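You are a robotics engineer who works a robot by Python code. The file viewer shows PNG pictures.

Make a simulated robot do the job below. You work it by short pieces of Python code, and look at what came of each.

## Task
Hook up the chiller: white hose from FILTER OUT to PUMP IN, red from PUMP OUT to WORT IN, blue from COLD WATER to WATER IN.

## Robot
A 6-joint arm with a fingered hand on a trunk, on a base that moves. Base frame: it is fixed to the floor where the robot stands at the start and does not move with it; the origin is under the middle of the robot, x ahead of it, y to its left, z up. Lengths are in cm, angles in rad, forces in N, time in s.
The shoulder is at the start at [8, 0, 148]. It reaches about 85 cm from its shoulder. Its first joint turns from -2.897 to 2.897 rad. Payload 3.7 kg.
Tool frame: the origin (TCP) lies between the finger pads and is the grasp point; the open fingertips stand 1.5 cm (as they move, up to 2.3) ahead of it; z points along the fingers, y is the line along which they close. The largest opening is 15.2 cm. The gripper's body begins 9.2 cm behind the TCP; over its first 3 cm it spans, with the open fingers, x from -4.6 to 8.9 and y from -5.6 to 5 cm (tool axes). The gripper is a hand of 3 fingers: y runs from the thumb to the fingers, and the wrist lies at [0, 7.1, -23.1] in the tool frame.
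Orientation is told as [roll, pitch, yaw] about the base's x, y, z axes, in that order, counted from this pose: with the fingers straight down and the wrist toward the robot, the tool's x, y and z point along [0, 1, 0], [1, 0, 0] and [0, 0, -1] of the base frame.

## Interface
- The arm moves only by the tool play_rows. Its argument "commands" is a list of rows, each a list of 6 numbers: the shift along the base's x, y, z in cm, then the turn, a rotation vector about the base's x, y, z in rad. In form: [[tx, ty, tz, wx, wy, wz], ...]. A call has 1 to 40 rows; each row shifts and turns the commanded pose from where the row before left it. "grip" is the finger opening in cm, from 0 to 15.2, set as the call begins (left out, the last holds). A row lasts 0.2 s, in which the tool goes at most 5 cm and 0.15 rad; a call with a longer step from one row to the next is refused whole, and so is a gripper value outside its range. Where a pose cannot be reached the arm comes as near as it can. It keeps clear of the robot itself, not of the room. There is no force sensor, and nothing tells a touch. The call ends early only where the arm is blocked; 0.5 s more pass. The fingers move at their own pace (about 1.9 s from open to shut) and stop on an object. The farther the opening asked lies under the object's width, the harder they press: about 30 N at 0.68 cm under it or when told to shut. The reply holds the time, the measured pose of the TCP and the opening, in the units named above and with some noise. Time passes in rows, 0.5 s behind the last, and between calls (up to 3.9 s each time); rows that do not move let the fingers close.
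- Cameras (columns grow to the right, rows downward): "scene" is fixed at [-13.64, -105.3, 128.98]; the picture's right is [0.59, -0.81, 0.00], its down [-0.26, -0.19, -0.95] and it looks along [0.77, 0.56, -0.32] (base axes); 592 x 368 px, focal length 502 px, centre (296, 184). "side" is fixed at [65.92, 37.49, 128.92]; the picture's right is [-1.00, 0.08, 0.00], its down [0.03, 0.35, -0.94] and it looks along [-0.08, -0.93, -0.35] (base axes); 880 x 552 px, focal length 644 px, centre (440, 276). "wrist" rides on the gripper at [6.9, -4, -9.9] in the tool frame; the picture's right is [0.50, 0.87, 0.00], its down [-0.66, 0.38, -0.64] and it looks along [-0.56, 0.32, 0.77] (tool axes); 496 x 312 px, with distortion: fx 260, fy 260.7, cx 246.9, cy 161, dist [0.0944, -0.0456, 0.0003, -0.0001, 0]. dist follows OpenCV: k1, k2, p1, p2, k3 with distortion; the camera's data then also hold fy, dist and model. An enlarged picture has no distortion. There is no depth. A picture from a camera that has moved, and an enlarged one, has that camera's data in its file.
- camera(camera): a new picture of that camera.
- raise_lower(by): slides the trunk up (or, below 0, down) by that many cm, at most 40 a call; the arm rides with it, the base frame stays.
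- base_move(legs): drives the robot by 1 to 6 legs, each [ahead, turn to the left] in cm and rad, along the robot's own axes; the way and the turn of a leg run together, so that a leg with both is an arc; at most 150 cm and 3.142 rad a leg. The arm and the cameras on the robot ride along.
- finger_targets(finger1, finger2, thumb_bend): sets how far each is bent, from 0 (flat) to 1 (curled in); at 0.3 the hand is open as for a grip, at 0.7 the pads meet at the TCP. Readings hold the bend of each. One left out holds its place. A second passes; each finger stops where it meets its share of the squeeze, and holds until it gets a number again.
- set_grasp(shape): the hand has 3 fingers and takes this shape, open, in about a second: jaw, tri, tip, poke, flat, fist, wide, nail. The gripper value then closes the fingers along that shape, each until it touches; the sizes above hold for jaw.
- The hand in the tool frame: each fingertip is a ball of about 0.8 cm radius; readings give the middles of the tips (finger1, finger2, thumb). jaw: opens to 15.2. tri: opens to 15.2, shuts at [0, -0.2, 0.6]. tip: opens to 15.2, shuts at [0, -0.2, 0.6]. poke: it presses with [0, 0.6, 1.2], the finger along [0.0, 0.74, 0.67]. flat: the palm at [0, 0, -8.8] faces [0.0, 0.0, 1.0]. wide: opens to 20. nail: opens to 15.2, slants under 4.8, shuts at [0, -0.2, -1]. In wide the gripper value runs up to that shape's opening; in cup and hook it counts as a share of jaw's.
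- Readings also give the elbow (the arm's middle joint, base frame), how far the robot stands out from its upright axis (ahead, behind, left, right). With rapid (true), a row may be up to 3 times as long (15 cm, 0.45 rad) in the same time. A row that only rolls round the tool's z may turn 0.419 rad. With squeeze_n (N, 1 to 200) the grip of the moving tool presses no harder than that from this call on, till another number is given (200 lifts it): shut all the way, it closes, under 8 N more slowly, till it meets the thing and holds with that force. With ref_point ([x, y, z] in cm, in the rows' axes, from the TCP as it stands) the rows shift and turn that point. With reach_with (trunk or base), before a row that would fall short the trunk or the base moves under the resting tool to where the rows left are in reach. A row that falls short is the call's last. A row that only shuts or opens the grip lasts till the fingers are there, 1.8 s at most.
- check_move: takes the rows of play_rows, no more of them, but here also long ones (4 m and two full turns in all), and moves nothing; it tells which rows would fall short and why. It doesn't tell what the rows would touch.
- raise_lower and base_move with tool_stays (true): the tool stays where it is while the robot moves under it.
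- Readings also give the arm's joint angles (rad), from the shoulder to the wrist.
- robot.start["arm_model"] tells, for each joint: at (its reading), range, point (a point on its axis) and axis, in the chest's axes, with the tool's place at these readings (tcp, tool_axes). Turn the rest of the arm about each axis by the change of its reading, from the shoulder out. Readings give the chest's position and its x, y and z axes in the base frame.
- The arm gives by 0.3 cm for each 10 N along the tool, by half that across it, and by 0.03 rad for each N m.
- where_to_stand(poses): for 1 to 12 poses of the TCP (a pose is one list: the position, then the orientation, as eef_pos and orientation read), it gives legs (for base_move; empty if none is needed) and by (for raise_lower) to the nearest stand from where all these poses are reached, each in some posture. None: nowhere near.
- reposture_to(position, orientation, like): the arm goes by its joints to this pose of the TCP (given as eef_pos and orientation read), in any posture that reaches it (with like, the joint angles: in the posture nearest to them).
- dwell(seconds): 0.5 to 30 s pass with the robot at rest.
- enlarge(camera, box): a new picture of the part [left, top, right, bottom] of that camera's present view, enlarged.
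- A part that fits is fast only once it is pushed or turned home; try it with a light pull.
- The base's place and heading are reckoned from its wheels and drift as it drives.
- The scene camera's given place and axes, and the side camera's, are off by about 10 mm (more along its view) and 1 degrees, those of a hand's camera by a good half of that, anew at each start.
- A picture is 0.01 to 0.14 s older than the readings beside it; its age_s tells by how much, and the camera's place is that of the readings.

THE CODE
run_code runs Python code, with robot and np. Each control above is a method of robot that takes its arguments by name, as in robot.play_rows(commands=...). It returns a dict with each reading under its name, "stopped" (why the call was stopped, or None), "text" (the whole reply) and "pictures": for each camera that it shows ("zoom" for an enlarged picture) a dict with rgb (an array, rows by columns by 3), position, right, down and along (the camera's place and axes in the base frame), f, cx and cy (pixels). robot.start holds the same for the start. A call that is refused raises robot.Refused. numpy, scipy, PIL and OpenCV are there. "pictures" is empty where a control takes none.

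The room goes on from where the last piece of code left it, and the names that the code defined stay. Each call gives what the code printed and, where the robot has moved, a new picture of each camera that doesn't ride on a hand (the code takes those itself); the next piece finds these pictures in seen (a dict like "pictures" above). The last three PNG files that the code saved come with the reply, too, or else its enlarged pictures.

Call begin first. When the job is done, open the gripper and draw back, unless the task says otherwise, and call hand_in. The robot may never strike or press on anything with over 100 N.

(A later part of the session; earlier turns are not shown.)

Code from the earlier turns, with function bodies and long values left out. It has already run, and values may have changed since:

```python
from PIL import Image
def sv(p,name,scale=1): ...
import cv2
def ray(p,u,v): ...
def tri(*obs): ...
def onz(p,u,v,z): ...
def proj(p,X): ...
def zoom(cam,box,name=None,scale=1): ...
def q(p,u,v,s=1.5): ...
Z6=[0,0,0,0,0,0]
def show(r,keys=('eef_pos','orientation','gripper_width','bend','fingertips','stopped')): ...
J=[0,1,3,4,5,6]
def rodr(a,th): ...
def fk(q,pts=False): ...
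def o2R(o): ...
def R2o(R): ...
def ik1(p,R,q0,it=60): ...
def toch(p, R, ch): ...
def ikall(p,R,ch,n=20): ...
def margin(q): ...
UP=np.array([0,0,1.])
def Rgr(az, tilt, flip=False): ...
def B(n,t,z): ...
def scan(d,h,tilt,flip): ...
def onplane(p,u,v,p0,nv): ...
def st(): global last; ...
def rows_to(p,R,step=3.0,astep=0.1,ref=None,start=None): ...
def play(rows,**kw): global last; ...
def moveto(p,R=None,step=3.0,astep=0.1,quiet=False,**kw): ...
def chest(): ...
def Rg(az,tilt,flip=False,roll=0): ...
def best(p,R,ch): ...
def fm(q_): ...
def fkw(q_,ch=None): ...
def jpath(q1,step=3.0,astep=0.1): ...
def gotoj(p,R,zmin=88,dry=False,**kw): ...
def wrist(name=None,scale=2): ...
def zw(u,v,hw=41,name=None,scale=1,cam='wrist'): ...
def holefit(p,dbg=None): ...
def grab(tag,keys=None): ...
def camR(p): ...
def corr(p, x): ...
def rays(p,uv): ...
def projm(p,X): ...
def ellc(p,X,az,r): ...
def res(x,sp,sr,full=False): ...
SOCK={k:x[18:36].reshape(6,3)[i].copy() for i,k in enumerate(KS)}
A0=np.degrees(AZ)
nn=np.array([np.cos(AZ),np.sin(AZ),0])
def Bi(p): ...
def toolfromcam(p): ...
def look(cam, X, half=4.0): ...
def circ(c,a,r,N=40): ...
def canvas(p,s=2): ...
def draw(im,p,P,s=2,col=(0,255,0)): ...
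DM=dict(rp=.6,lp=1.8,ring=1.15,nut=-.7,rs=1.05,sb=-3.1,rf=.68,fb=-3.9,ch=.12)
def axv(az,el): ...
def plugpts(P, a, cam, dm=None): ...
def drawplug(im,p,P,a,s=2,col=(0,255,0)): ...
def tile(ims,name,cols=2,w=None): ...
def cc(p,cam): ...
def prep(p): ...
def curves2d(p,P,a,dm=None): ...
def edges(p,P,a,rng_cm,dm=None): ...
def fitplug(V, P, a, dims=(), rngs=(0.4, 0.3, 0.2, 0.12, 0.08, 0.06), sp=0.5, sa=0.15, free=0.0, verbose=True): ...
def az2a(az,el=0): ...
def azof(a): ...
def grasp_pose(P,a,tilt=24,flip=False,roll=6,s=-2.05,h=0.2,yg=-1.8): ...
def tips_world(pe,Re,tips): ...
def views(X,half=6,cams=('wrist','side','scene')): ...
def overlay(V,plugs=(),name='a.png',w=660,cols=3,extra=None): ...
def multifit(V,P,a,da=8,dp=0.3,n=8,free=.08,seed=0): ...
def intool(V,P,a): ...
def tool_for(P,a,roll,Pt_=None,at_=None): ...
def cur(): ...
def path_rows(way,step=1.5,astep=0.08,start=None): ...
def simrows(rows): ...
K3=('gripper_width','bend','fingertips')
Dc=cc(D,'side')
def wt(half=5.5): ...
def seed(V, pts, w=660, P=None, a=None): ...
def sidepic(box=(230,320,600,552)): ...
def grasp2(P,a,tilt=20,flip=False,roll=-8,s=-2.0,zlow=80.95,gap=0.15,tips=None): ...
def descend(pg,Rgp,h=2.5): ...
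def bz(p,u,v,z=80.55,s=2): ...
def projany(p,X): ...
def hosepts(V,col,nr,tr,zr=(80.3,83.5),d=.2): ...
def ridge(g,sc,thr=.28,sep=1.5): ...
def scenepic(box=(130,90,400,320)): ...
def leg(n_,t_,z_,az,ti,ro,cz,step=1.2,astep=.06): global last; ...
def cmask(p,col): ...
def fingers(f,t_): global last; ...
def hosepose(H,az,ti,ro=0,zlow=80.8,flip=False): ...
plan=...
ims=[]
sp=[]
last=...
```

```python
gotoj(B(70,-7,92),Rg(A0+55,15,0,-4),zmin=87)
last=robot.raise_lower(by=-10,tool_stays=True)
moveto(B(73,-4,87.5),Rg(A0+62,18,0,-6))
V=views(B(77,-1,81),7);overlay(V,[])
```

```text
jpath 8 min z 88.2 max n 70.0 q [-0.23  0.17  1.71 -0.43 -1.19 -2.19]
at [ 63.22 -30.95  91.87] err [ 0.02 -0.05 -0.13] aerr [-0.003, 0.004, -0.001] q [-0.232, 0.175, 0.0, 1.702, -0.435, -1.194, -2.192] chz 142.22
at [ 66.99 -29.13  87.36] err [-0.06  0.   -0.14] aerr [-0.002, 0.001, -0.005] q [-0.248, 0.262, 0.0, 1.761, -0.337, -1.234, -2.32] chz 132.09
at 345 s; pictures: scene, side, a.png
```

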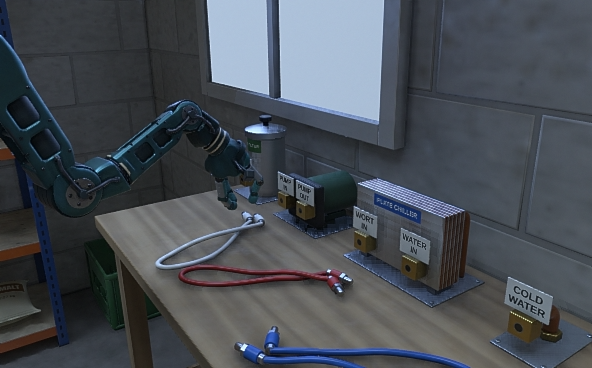

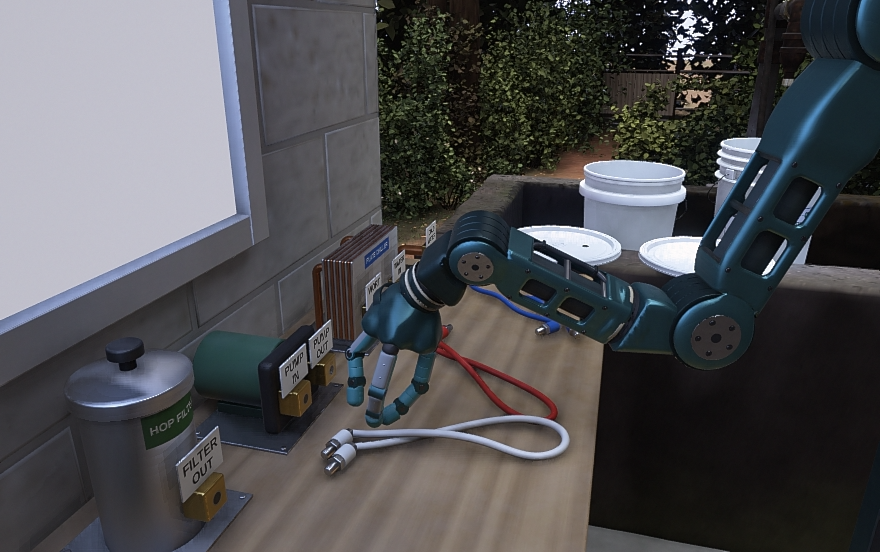

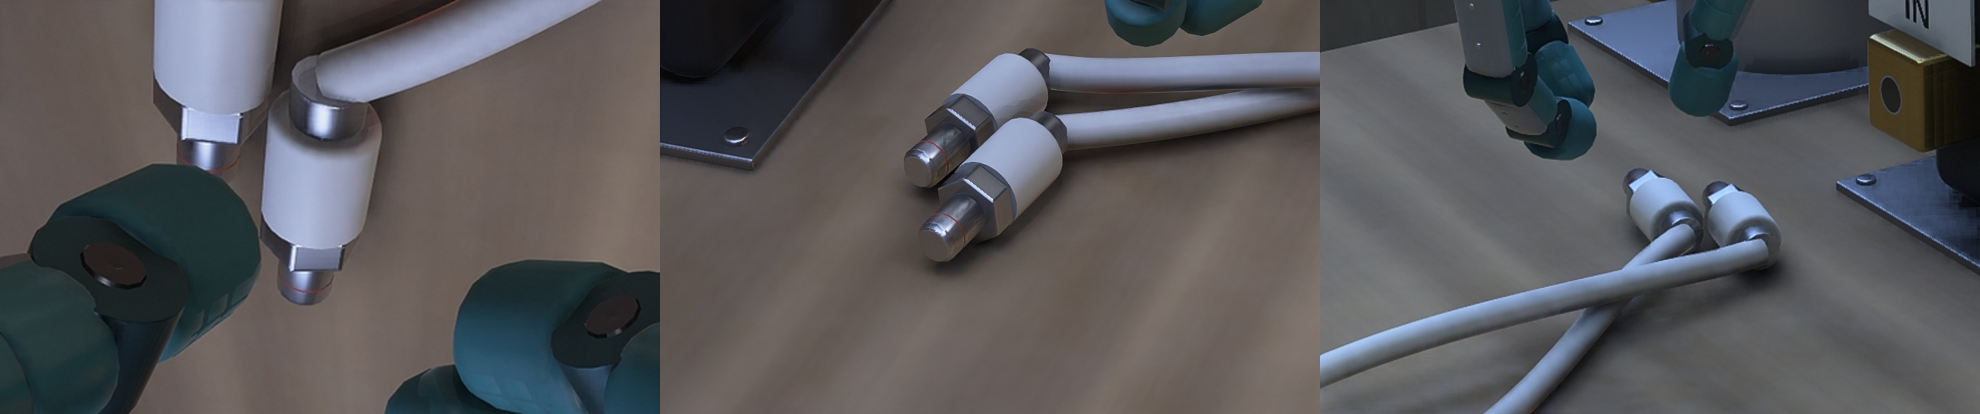

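```python
gotoj(B(68,-9,94),Rg(A0+30,0,0,-10),zmin=87)
V=views(B(66,-5,82),12)
g,sc=hosepts(V,'white',(56,78),(-14,3),zr=(80.5,84.5));o=ridge(g,sc,.36,1.6)
print(o[np.argsort(o[:,0])]);overlay(V,[])
```

```text
jpath 8 min z 87.3 max n 72.9 q [-0.4   0.43  1.79 -0.93 -1.89 -2.16]
at [ 60.83 -32.17  94.02] err [ 0.2  -0.09  0.02] aerr [0.007, 0.0, 0.001] q [-0.389, 0.436, 0.0, 1.778, -0.92, -1.885, -2.157] chz 132.09
[[ 59.4   -8.6   81.7    0.42]
 [ 62.    -8.6   82.3    0.41]
 [ 65.    -8.6   82.45   0.37]
 [ 66.6  -11.4   80.5    0.46]
 [ 66.8   -8.4   82.45   0.37]
 [ 68.   -10.4   80.95   0.42]
 [ 68.4   -8.2   82.3    0.38]
 [ 70.2   -8.    82.15   0.48]
 [ 72.    -7.6   82.     0.49]
 [ 72.8   -6.4   81.25   0.46]
 [ 73.2   -6.    82.75   0.37]
 [ 74.    -7.4   81.7    0.39]
 [ 74.2   -5.6   81.25   0.41]
 [ 74.8   -5.2   82.9    0.44]
 [ 75.6   -4.6   81.25   0.36]
 [ 75.6   -3.2   84.1    0.47]
 [ 76.6   -1.2   83.35   0.4 ]
 [ 76.6   -2.2   82.     0.5 ]
 [ 76.8   -7.    81.4    0.4 ]
 [ 77.    -3.6   80.95   0.4 ]
 [ 77.8   -3.8   83.2    0.5 ]
 [ 77.8   -5.2   82.15   0.5 ]]
at 348 s; pictures: scene, side, a.png
```

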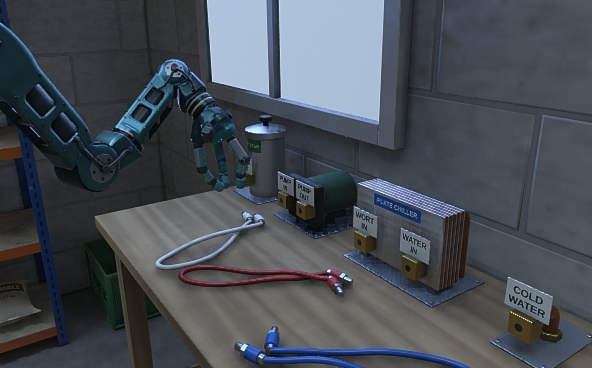

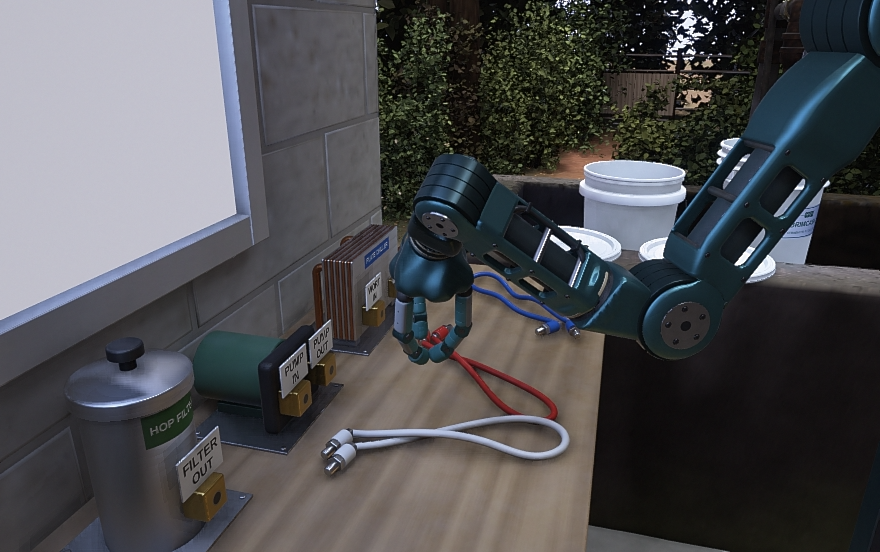

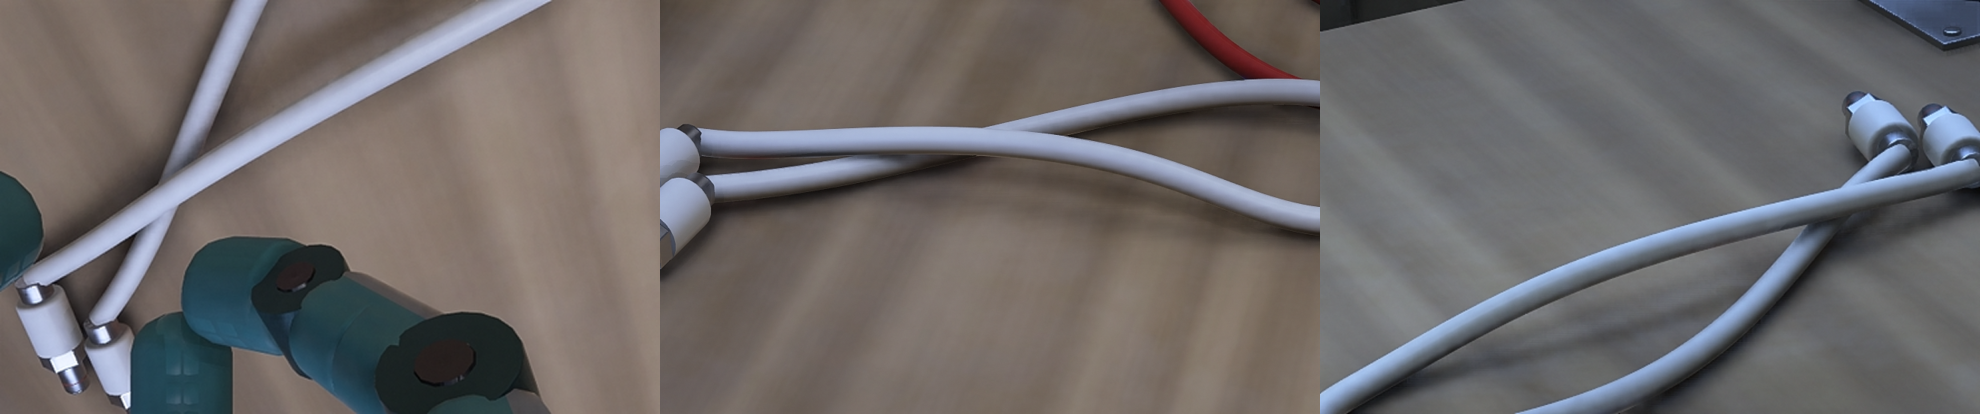

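```python
fingers(0.70,0.575)
H=B(65.7,-8.5,82.45);pb,Rb=hosepose(H,7,12,zlow=81.6)
gotoj(pb+7*UP,Rb,zmin=87)
descend(pb,Rb,3.0)
last=robot.finger_targets(thumb_bend=0.73);show(last,K3)
ims=[];sp=[];cz=chest()[3]
if last['gripper_width']>.5:
  for pl in [(65,-7,89,10,18,0,cz),(65,1,89,35,18,0,cz)]:
    if not leg(*pl,step=.8,astep=.05):break
    ims.append(scenepic((90,110,410,320)));sp.append(sidepic((220,300,660,552)))
tile(ims+sp,'a.png',len(ims),760)
```

```text
{'gripper_width': 2.33, 'bend': [0.69, 0.7, 0.57], 'fingertips': [[0.89, 0.49, 0.55], [-0.69, 0.36, 0.77], [0.03, -3.28, 0.63]]}
[[ 64.65  -6.7   81.6 ]
 [ 66.24  -6.63  81.71]
 [ 65.96 -10.33  81.7 ]]
no IK
at [ 58.82 -29.52  85.3 ] err [-0.09 -0.11 -0.02] aerr [-0.01, -0.001, 0.005] q [-0.398, 0.258, 0.0, 1.744, -0.787, -1.906, -1.527] chz 132.09
off [-0.1   0.02 -0.04]
{'gripper_width': 0.57, 'bend': [0.69, 0.69, 0.69], 'fingertips': [[0.82, 0.5, 0.72], [-0.81, 0.37, 0.66], [0.02, -1.51, 0.81]]}
sim ok: rows 9 min margin 0.10 elbow z 99.5 q [-0.41  0.22  1.93 -0.81 -1.91 -1.59]
{'eef_pos': [58.6, -29.31, 89.02], 'gripper_width': 0.57, 'stopped': None}
sim ok: rows 11 min margin 0.11 elbow z 99.5 q [-0.54  0.23  1.92 -0.68 -1.73 -1.79]
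{'eef_pos': [61.45, -21.64, 88.87], 'gripper_width': 0.56, 'stopped': None}
at 359 s; pictures: scene, side, a.png
```

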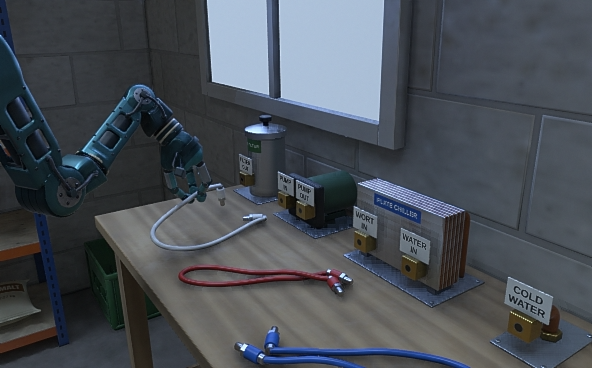

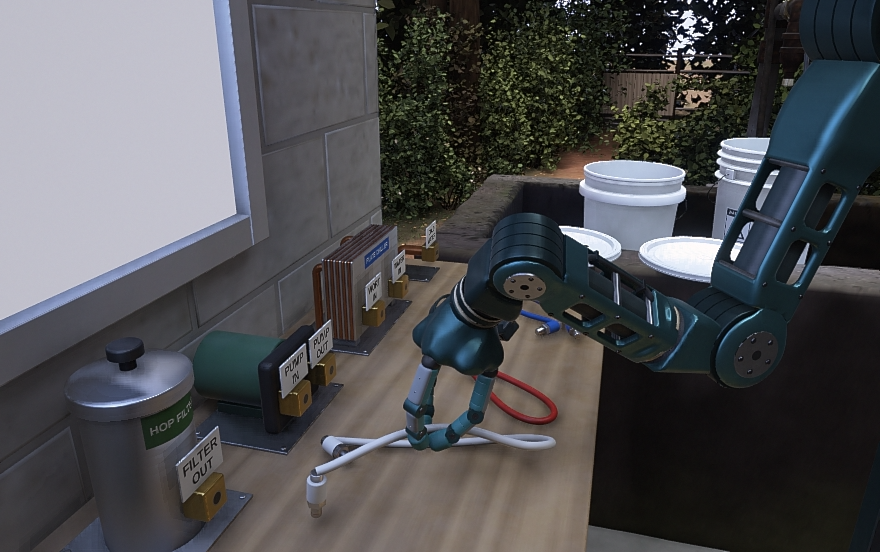

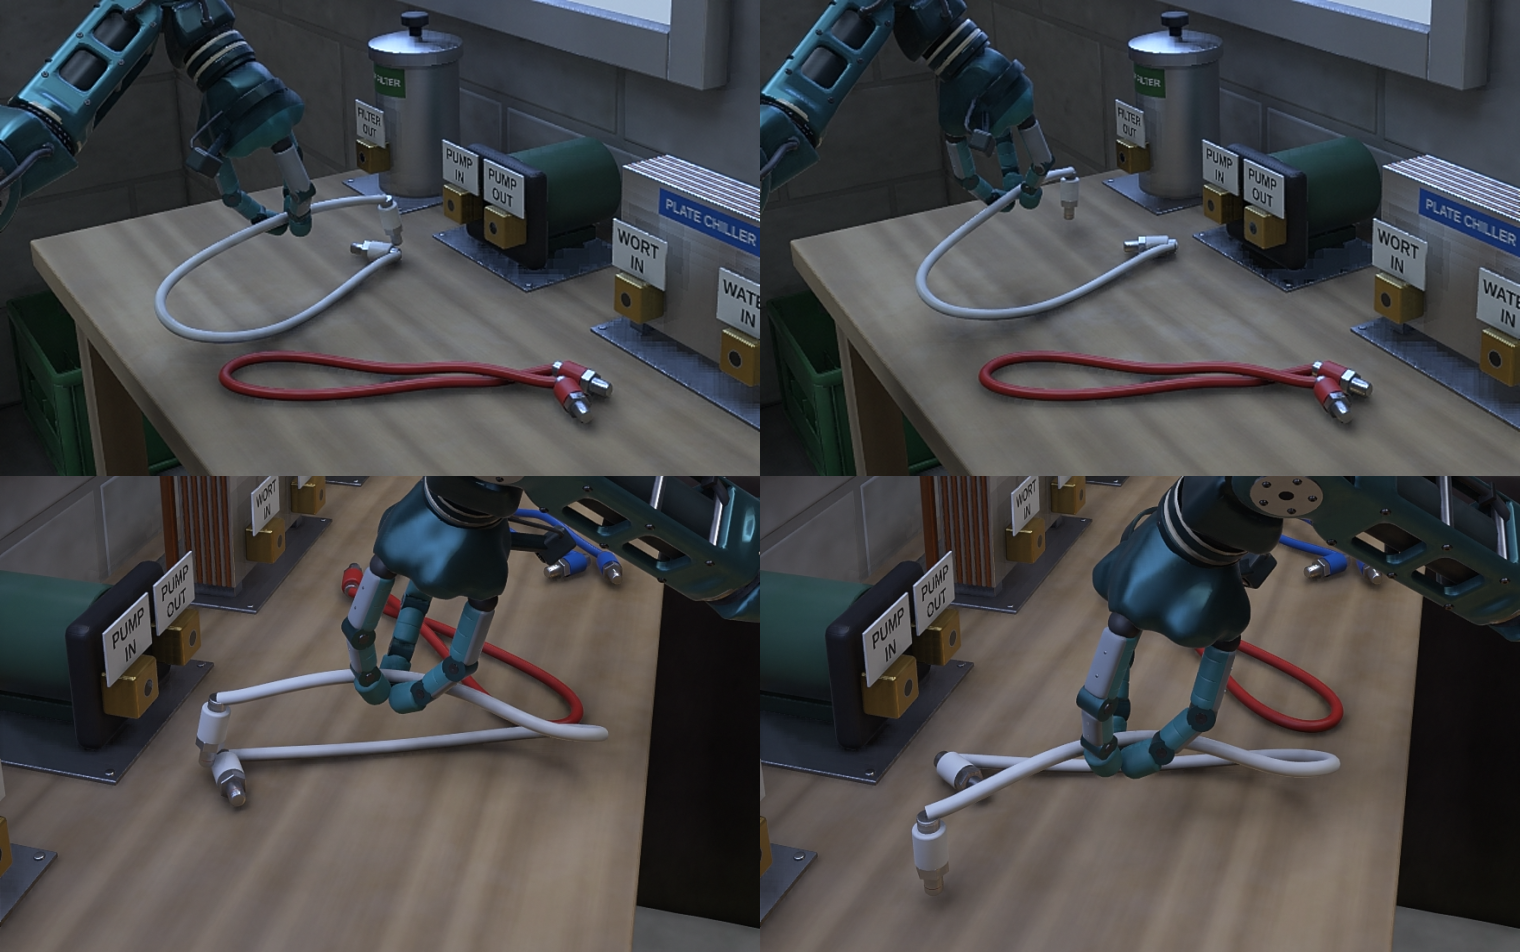

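```python
V=views(B(75,6,85),7,('side','scene'));
ims=[];sp=[]
for pl in [(68,3,89,35,16,0,cz),(68,3,87,35,15,0,cz),(65,1,85.5,35,14,0,cz),(63,-.4,82.4,35,12,0,cz)]:
    if not leg(*pl,step=.6,astep=.05):break
    sp.append(sidepic((220,300,660,552)))
last=robot.finger_targets(thumb_bend=0.53);show(last,K3)
play([[0,0,.8,0,0,0]]*7)
tile(sp,'a.png',2,660)
```

```text
sim ok: rows 6 min margin 0.28 elbow z 99.8 q [-0.54  0.34  1.75 -0.69 -1.72 -1.77]
{'eef_pos': [64.78, -20.82, 88.98], 'gripper_width': 0.56, 'stopped': None}
sim ok: rows 4 min margin 0.29 elbow z 101.1 q [-0.54  0.34  1.68 -0.68 -1.68 -1.74]
{'eef_pos': [64.82, -20.86, 87.1], 'gripper_width': 0.56, 'stopped': None}
sim ok: rows 7 min margin 0.32 elbow z 99.7 q [-0.54  0.23  1.79 -0.68 -1.69 -1.76]
{'eef_pos': [61.11, -21.69, 85.58], 'gripper_width': 0.55, 'stopped': None}
sim ok: rows 7 min margin 0.32 elbow z 99.0 q [-0.53  0.16  1.77 -0.68 -1.65 -1.72]
{'eef_pos': [58.99, -22.22, 82.41], 'gripper_width': 0.56, 'stopped': None}
{'gripper_width': 3.02, 'bend': [0.7, 0.69, 0.53], 'fingertips': [[0.81, 0.32, 0.6], [-0.86, 0.44, 0.64], [-0.01, -4.01, 0.57]]}
at 371 s; pictures: scene, side, a.png
```

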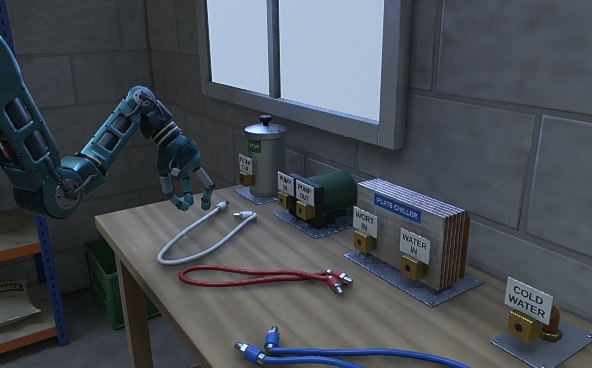

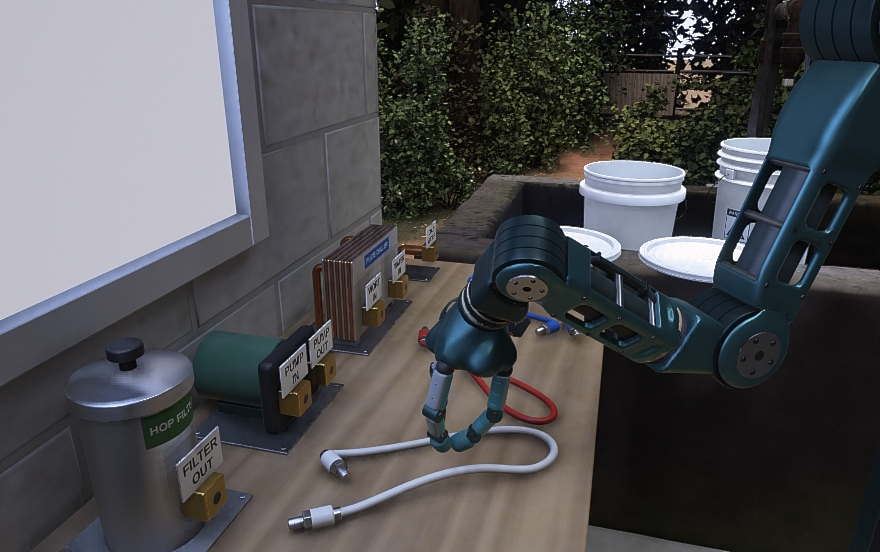

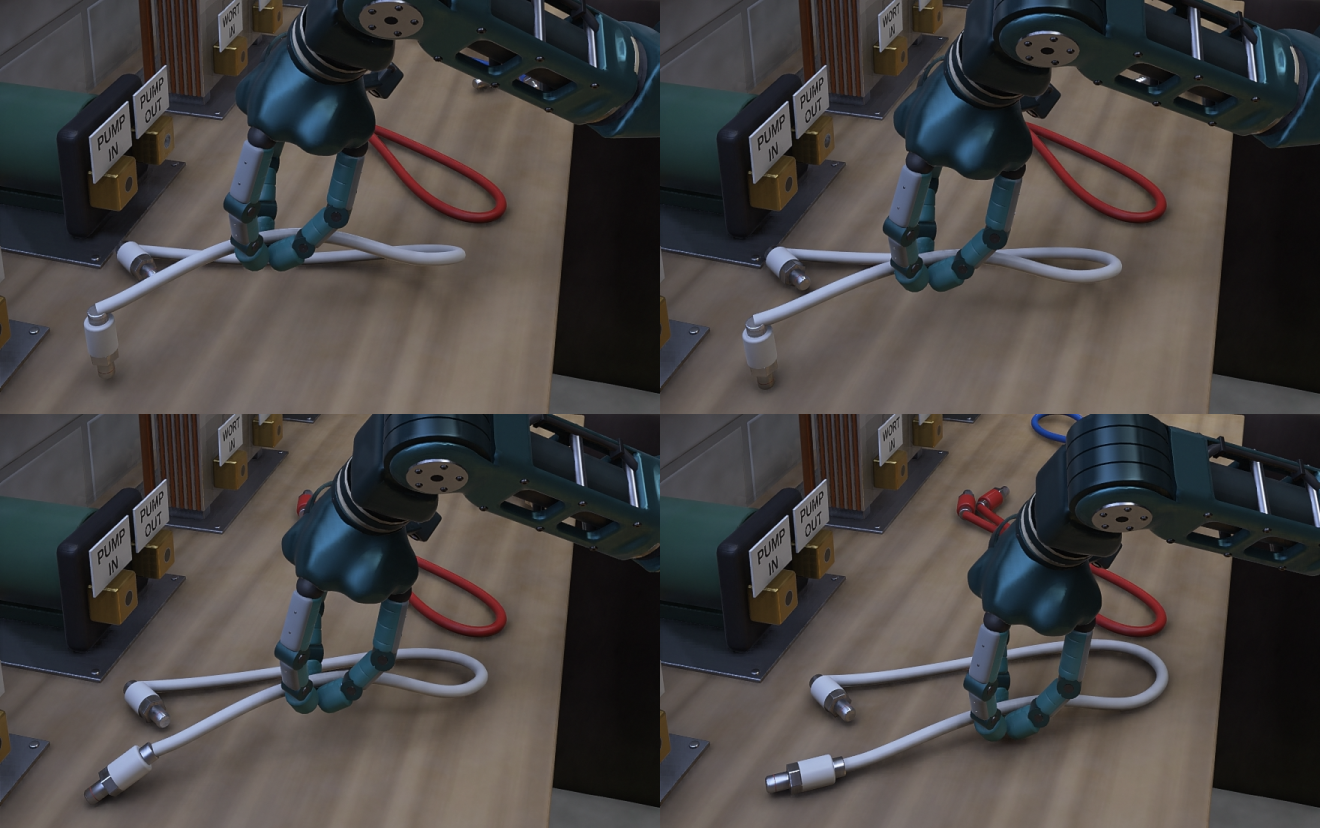

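```python
def locate(tipuv,bkuv,P_=None,half=6):
    tip=onz(Dc,*tipuv,81.15);bk=onz(Dc,*bkuv,81.15);a=(tip-bk)/np.linalg.norm(tip-bk);print('guess',Bi(tip),azof(a)-A0)
    return tip-1.6*a,a
P,a=locate((290,524),(340,513))
fingers(0.71,0.53)
pg,Rgp=grasp2(P,a,tilt=24,roll=-6,s=-1.85,zlow=80.8,gap=.1)
gotoj(pg+5*UP-1*a,Rgp,zmin=85)
V=views(P-1.5*a,6);P2,a2=multifit(V,P,a);overlay(V,[(P2,a2)])
```

```text
guess [77.8  10.14 81.15] 34.05588030700985
{'gripper_width': 3.03, 'bend': [0.7, 0.7, 0.53], 'fingertips': [[0.76, 0.43, 0.45], [-0.73, 0.44, 0.54], [0.01, -4.0, 0.66]]}
jpath 5 min z 86.6 max n 73.1 q [-0.65  0.44  1.42 -0.82 -1.49 -1.47]
at [ 71.67 -17.07  86.61] err [0.1  0.03 0.02] aerr [0.0, 0.007, 0.0] q [-0.644, 0.445, 0.0, 1.417, -0.819, -1.492, -1.48] chz 132.09
Traceback (most recent call last):
  File "code74", line 9, in <module>
    V=views(P-1.5*a,6);P2,a2=multifit(V,P,a);overlay(V,[(P2,a2)])
                             ~~~~~~~~^^^^^^^
  File "code31", line 7, in multifit
    P_,a_,_=fitplug(V,P_,a_,free=free*.3,rngs=(.35,.22,.12),verbose=False,sp=1,sa=.3)
            ~~~~~~~^^^^^^^^^^^^^^^^^^^^^^^^^^^^^^^^^^^^^^^^^^^^^^^^^^^^^^^^^^^^^^^^^^
  File "code24", line 38, in fitplug
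    x=least_squares(rs,x,max_nfev=15).x
      ~~~~~~~~~~~~~^^^^^^^^^^^^^^^^^^
  File "code24", line 36, in rs
    e=(((uv-E)*N).sum(1)/sc)[ok]/max(.015,rg/4);r.append(np.sign(e)*np.sqrt(np.log1p(e*e)))
         ~~^~
ValueError: operands could not be broadcast together with shapes (88,2) (86,2)
at 375 s; pictures: scene, side, 733_zoom.png, 734_zoom.png, 735_zoom.png
```

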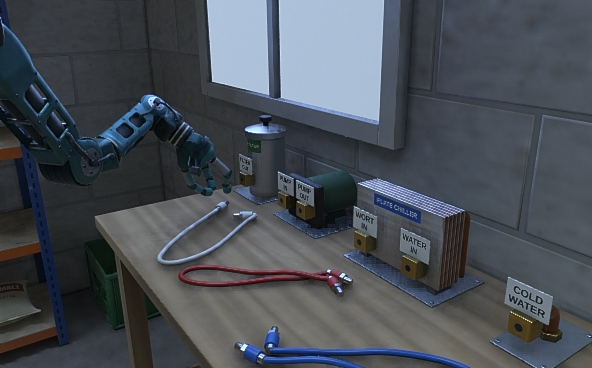

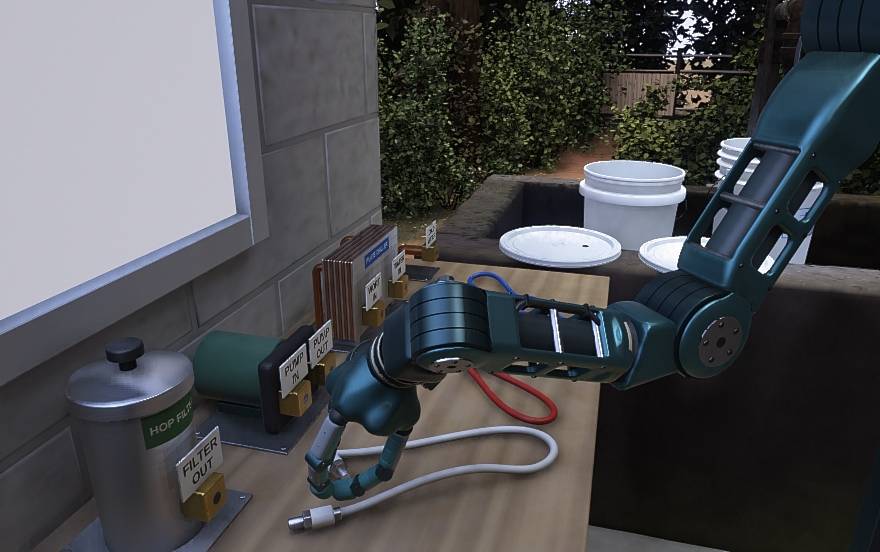

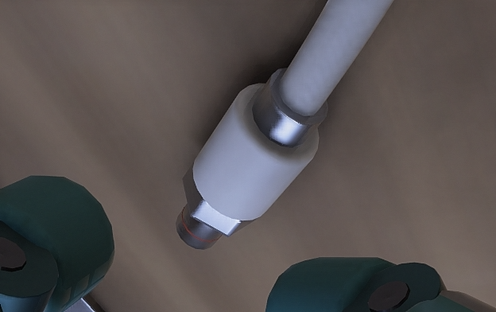

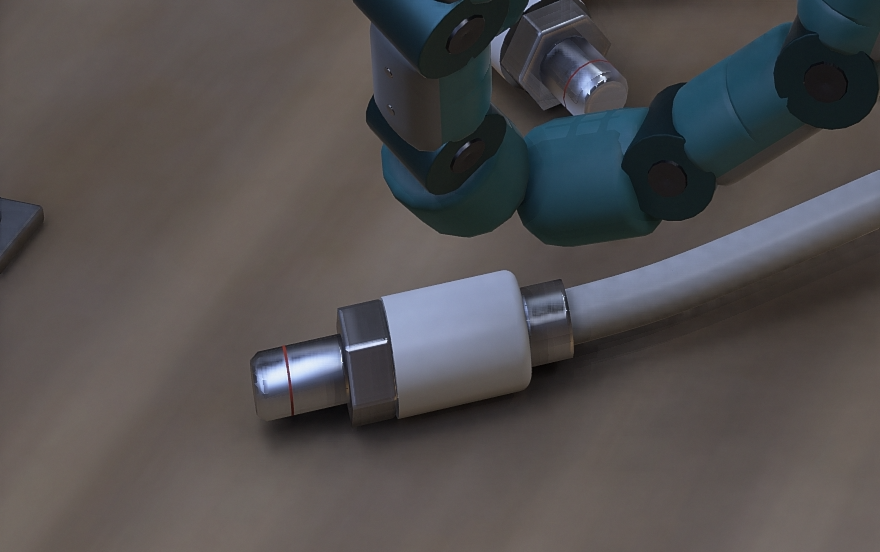

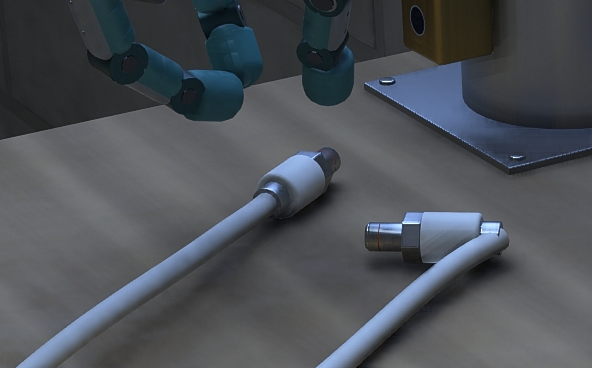

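```python
DM.update(rp=.6,lp=1.6,ring=1.0,nut=-.8,rs=1.075,sb=-3.18,rf=.71,fb=-3.98)
def plugpts(P,a,cam,dm=None):
    dm=dm or DM;v=cam-P;ca=v@a;u=v-ca*a;d=np.linalg.norm(u);u=u/d;w=np.cross(a,u);C=[]
    def side(r,s0,s1,N):
        ph=np.arccos(r/d)
        for sg in(1,-1):C.append(P+np.outer(np.linspace(s0,s1,N),a)+r*(np.cos(ph)*u+sg*np.sin(ph)*w))
    def arc(r,s,t0,t1,N):
        th=np.radians(np.linspace(t0,t1,N));C.append(P+s*a+r*(np.outer(np.cos(th),u)+np.outer(np.sin(th),w)))
    front=ca>0.2*d;k=abs(ca)/d
    side(dm['rs'],dm['sb']+.25,dm['nut']-.15,14)
    side(dm['rp'],0.15 if ca>0 else min(1.1,0.15+k*0.9),dm['lp']-.25,10)
    arc(dm['rp'],dm['ring'],-60,60,10)
    arc(dm['rs'],dm['nut'],-70,70,12)
    if front:
        arc(dm['rp']-dm['ch'],dm['lp'],110,250,10);arc(dm['rs']-.05,dm['sb']+.1,-70,70,10)
    else:
        w_=np.clip(-ca/d/.6,0,1);arc(dm['rp']-dm['ch']*(1-w_),dm['lp']-dm['ch']*w_,-70,70,10);arc(dm['rf'],dm['fb'],-70,70,10)
    return C
P2,a2=multifit(V,P,a);overlay(V,[(P2,a2)],'b.png')
play([Z6],squeeze_n=15)
pg,Rgp=grasp2(P2,a2,tilt=24,roll=-6,s=-1.85,zlow=80.8,gap=.05)
descend(pg,Rgp)
ims=[canvas(wt())]
for tb in (0.58,0.66):
    last=robot.finger_targets(thumb_bend=tb);print(tb,end=' ');show(last,('eef_pos',)+K3)
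ims.append(canvas(wt()))
play([[0,0,.3,0,0,0]]*5);show(last,K3);ims.append(canvas(wt()))
tile(ims,'a.png',3,660)
```

```text
score 221.1 P [76.74  9.55 81.05] az 34.2 el 0.4 n [89, 82, 89] off [0.03, 0.06, 0.18, -0.18, -0.16, -0.01] {}
at [ 72.96 -16.63  84.08] err [ 0.05  0.09 -0.01] aerr [-0.003, -0.004, -0.003] q [-0.646, 0.473, 0.0, 1.267, -0.836, -1.403, -1.381] chz 132.09
off [0.07 0.05 0.03]
0.58 {'eef_pos': [72.9, -16.72, 81.52], 'gripper_width': 2.2, 'bend': [0.71, 0.7, 0.57], 'fingertips': [[0.59, 0.4, 0.48], [-0.87, 0.32, 0.62], [-0.07, -3.27, 0.54]]}
0.66 {'eef_pos': [72.91, -16.72, 81.6], 'gripper_width': 1.87, 'bend': [0.7, 0.7, 0.64], 'fingertips': [[0.56, 0.48, 0.6], [-0.77, 0.35, 0.62], [-0.01, -2.86, 1.05]]}
{'gripper_width': 1.88, 'bend': [0.71, 0.71, 0.64], 'fingertips': [[0.62, 0.37, 0.51], [-0.71, 0.38, 0.48], [-0.01, -2.86, 1.05]]}
at 381 s; pictures: scene, side, b.png, a.png
```

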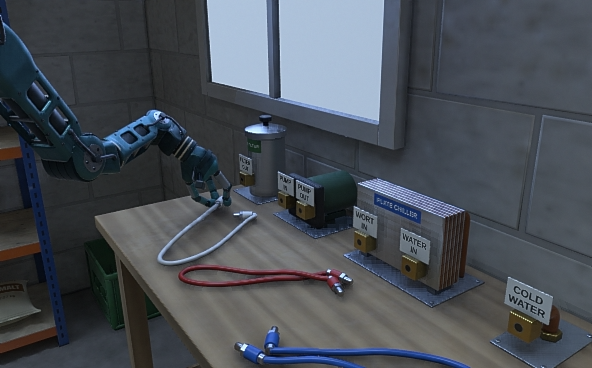

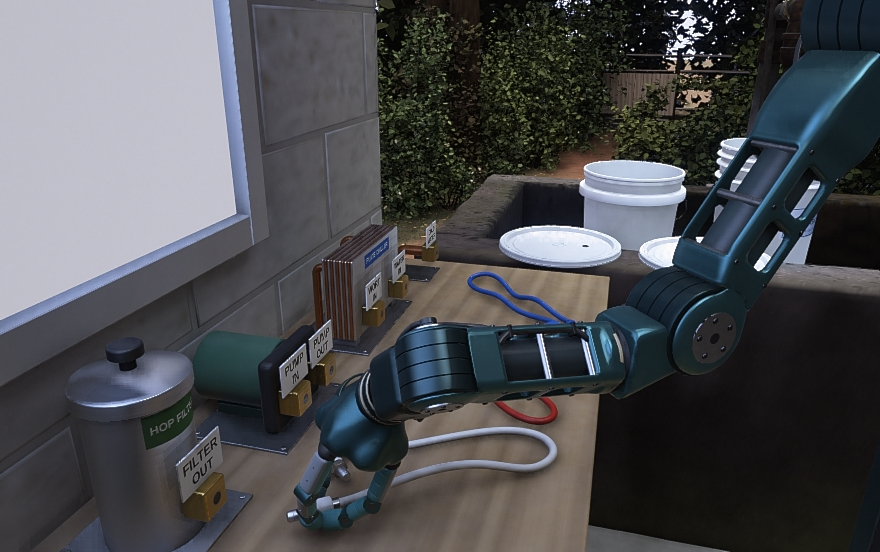

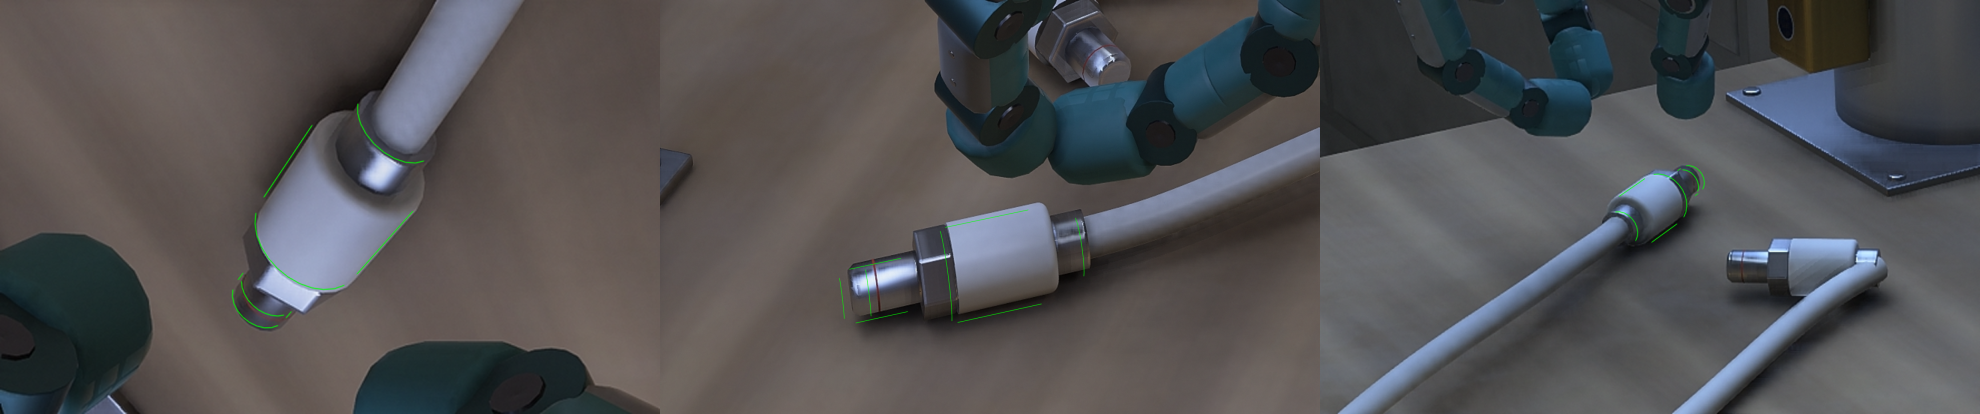

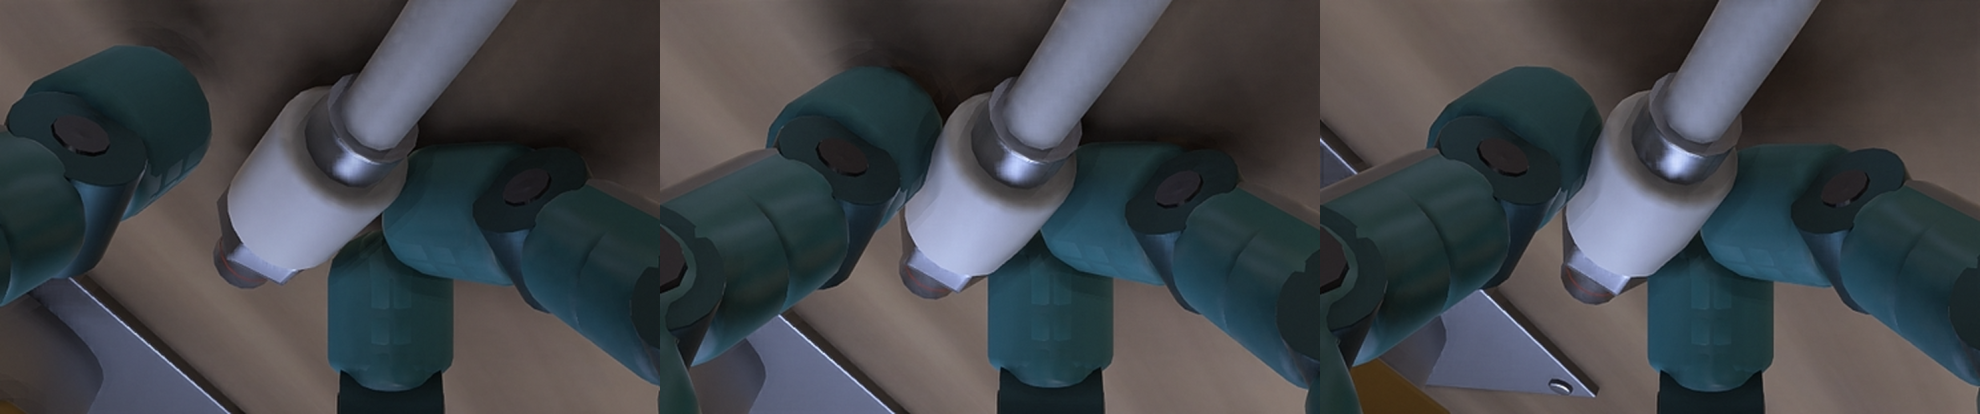

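```python
P=P2+1.5*UP;V=views(P-1.5*a2,5);P,a,_=fitplug(V,P,a2,free=.12,rngs=(.25,.15,.08));Pt,at=intool(V,P,a)
way=[tool_for(B(78,11.5,84.5),az2a(22),4),tool_for(B(79.5,13.2,85.6),az2a(8),14),tool_for(SOCK['filter']-3.6*nn,az2a(0),19)]
rows=path_rows(way,step=.6,astep=.04)
if simrows(rows):play(rows)
show(last,K3)
pe,Re=cur();P,a=pe+Re@Pt,Re@at;print(Bi(P))
V=views(P+1*a,4.5)
P,a,_=fitplug(V,P,a,free=.12,rngs=(.25,.15,.08));intool(V,P,a)
overlay(V,[(P,a)],extra=[circ(SOCK['filter'],nn,.73)])
```

```text
P [76.62  9.41 82.82] az 31.3 el 5.0 n [33, 38, 20] off [-0.02, 0.09, -0.06, 0.11, 0.02, 0.01] {}
in tool [-1.59 -1.57  1.08] [-0.94, -0.056, 0.335]
sim ok: rows 20 min margin 0.43 elbow z 103.8 q [-0.57  0.82  0.82 -0.48 -1.58 -0.9 ]
{'gripper_width': 1.91, 'bend': [0.71, 0.71, 0.64], 'fingertips': [[0.62, 0.37, 0.51], [-0.61, 0.42, 0.5], [-0.01, -2.86, 1.05]]}
[80.52 13.15 85.75]
P [80.59 13.1  85.72] az 0.7 el 3.0 n [26, 4, 37] off [-0.07, 0.05, -0.08, -0.02, -0.1, -0.02] {}
in tool [-1.67 -1.66  1.13] [-0.955, -0.023, 0.295]
at 386 s; pictures: scene, side, a.png
```

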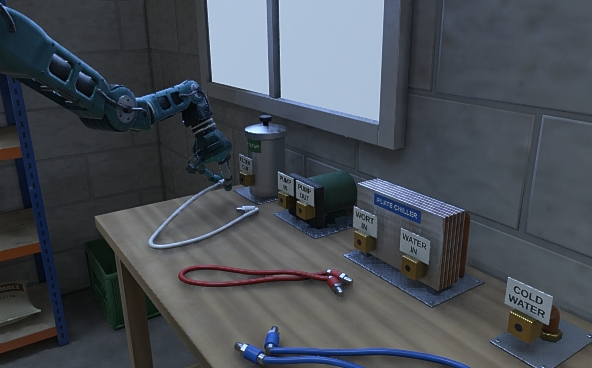

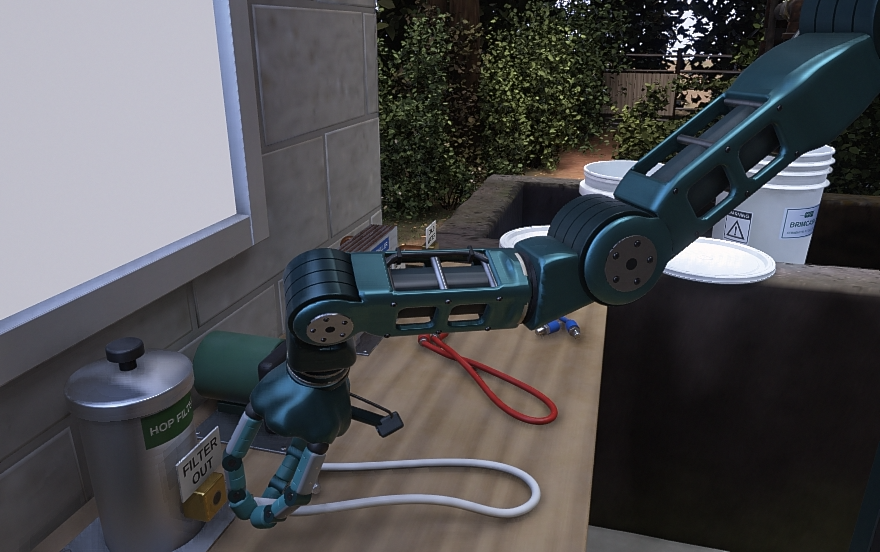

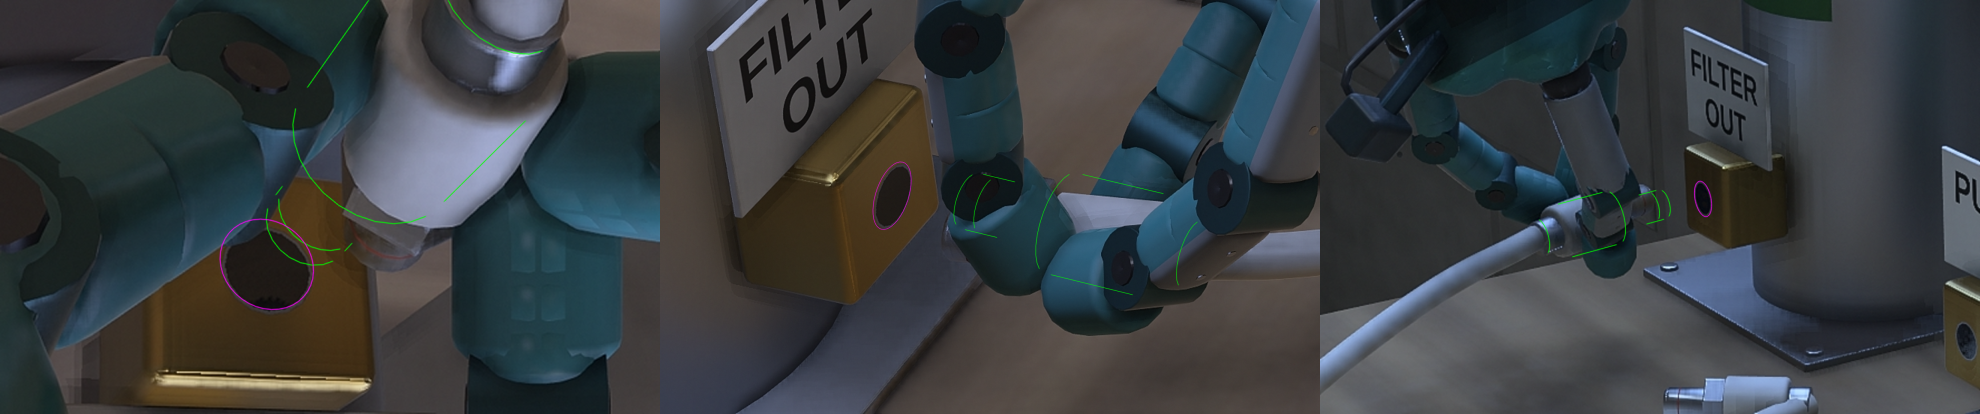

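```python
pe,Re=cur()
V=[look('wrist',pe+Re@np.array([-.7,-1.0,1.0]),3.6),look('scene',pe+Re@np.array([-1.5,-1,1.5]),3),look('side',pe+Re@np.array([-1.5,-1,1.5]),3)]
for i,p in enumerate(V):Image.fromarray(cv2.resize(np.asarray(p['rgb']).astype(np.uint8),(1200,752),interpolation=cv2.INTER_CUBIC)).save('abc'[i]+'.png')
```

```text
at 386 s; pictures: a.png, b.png, c.png
```

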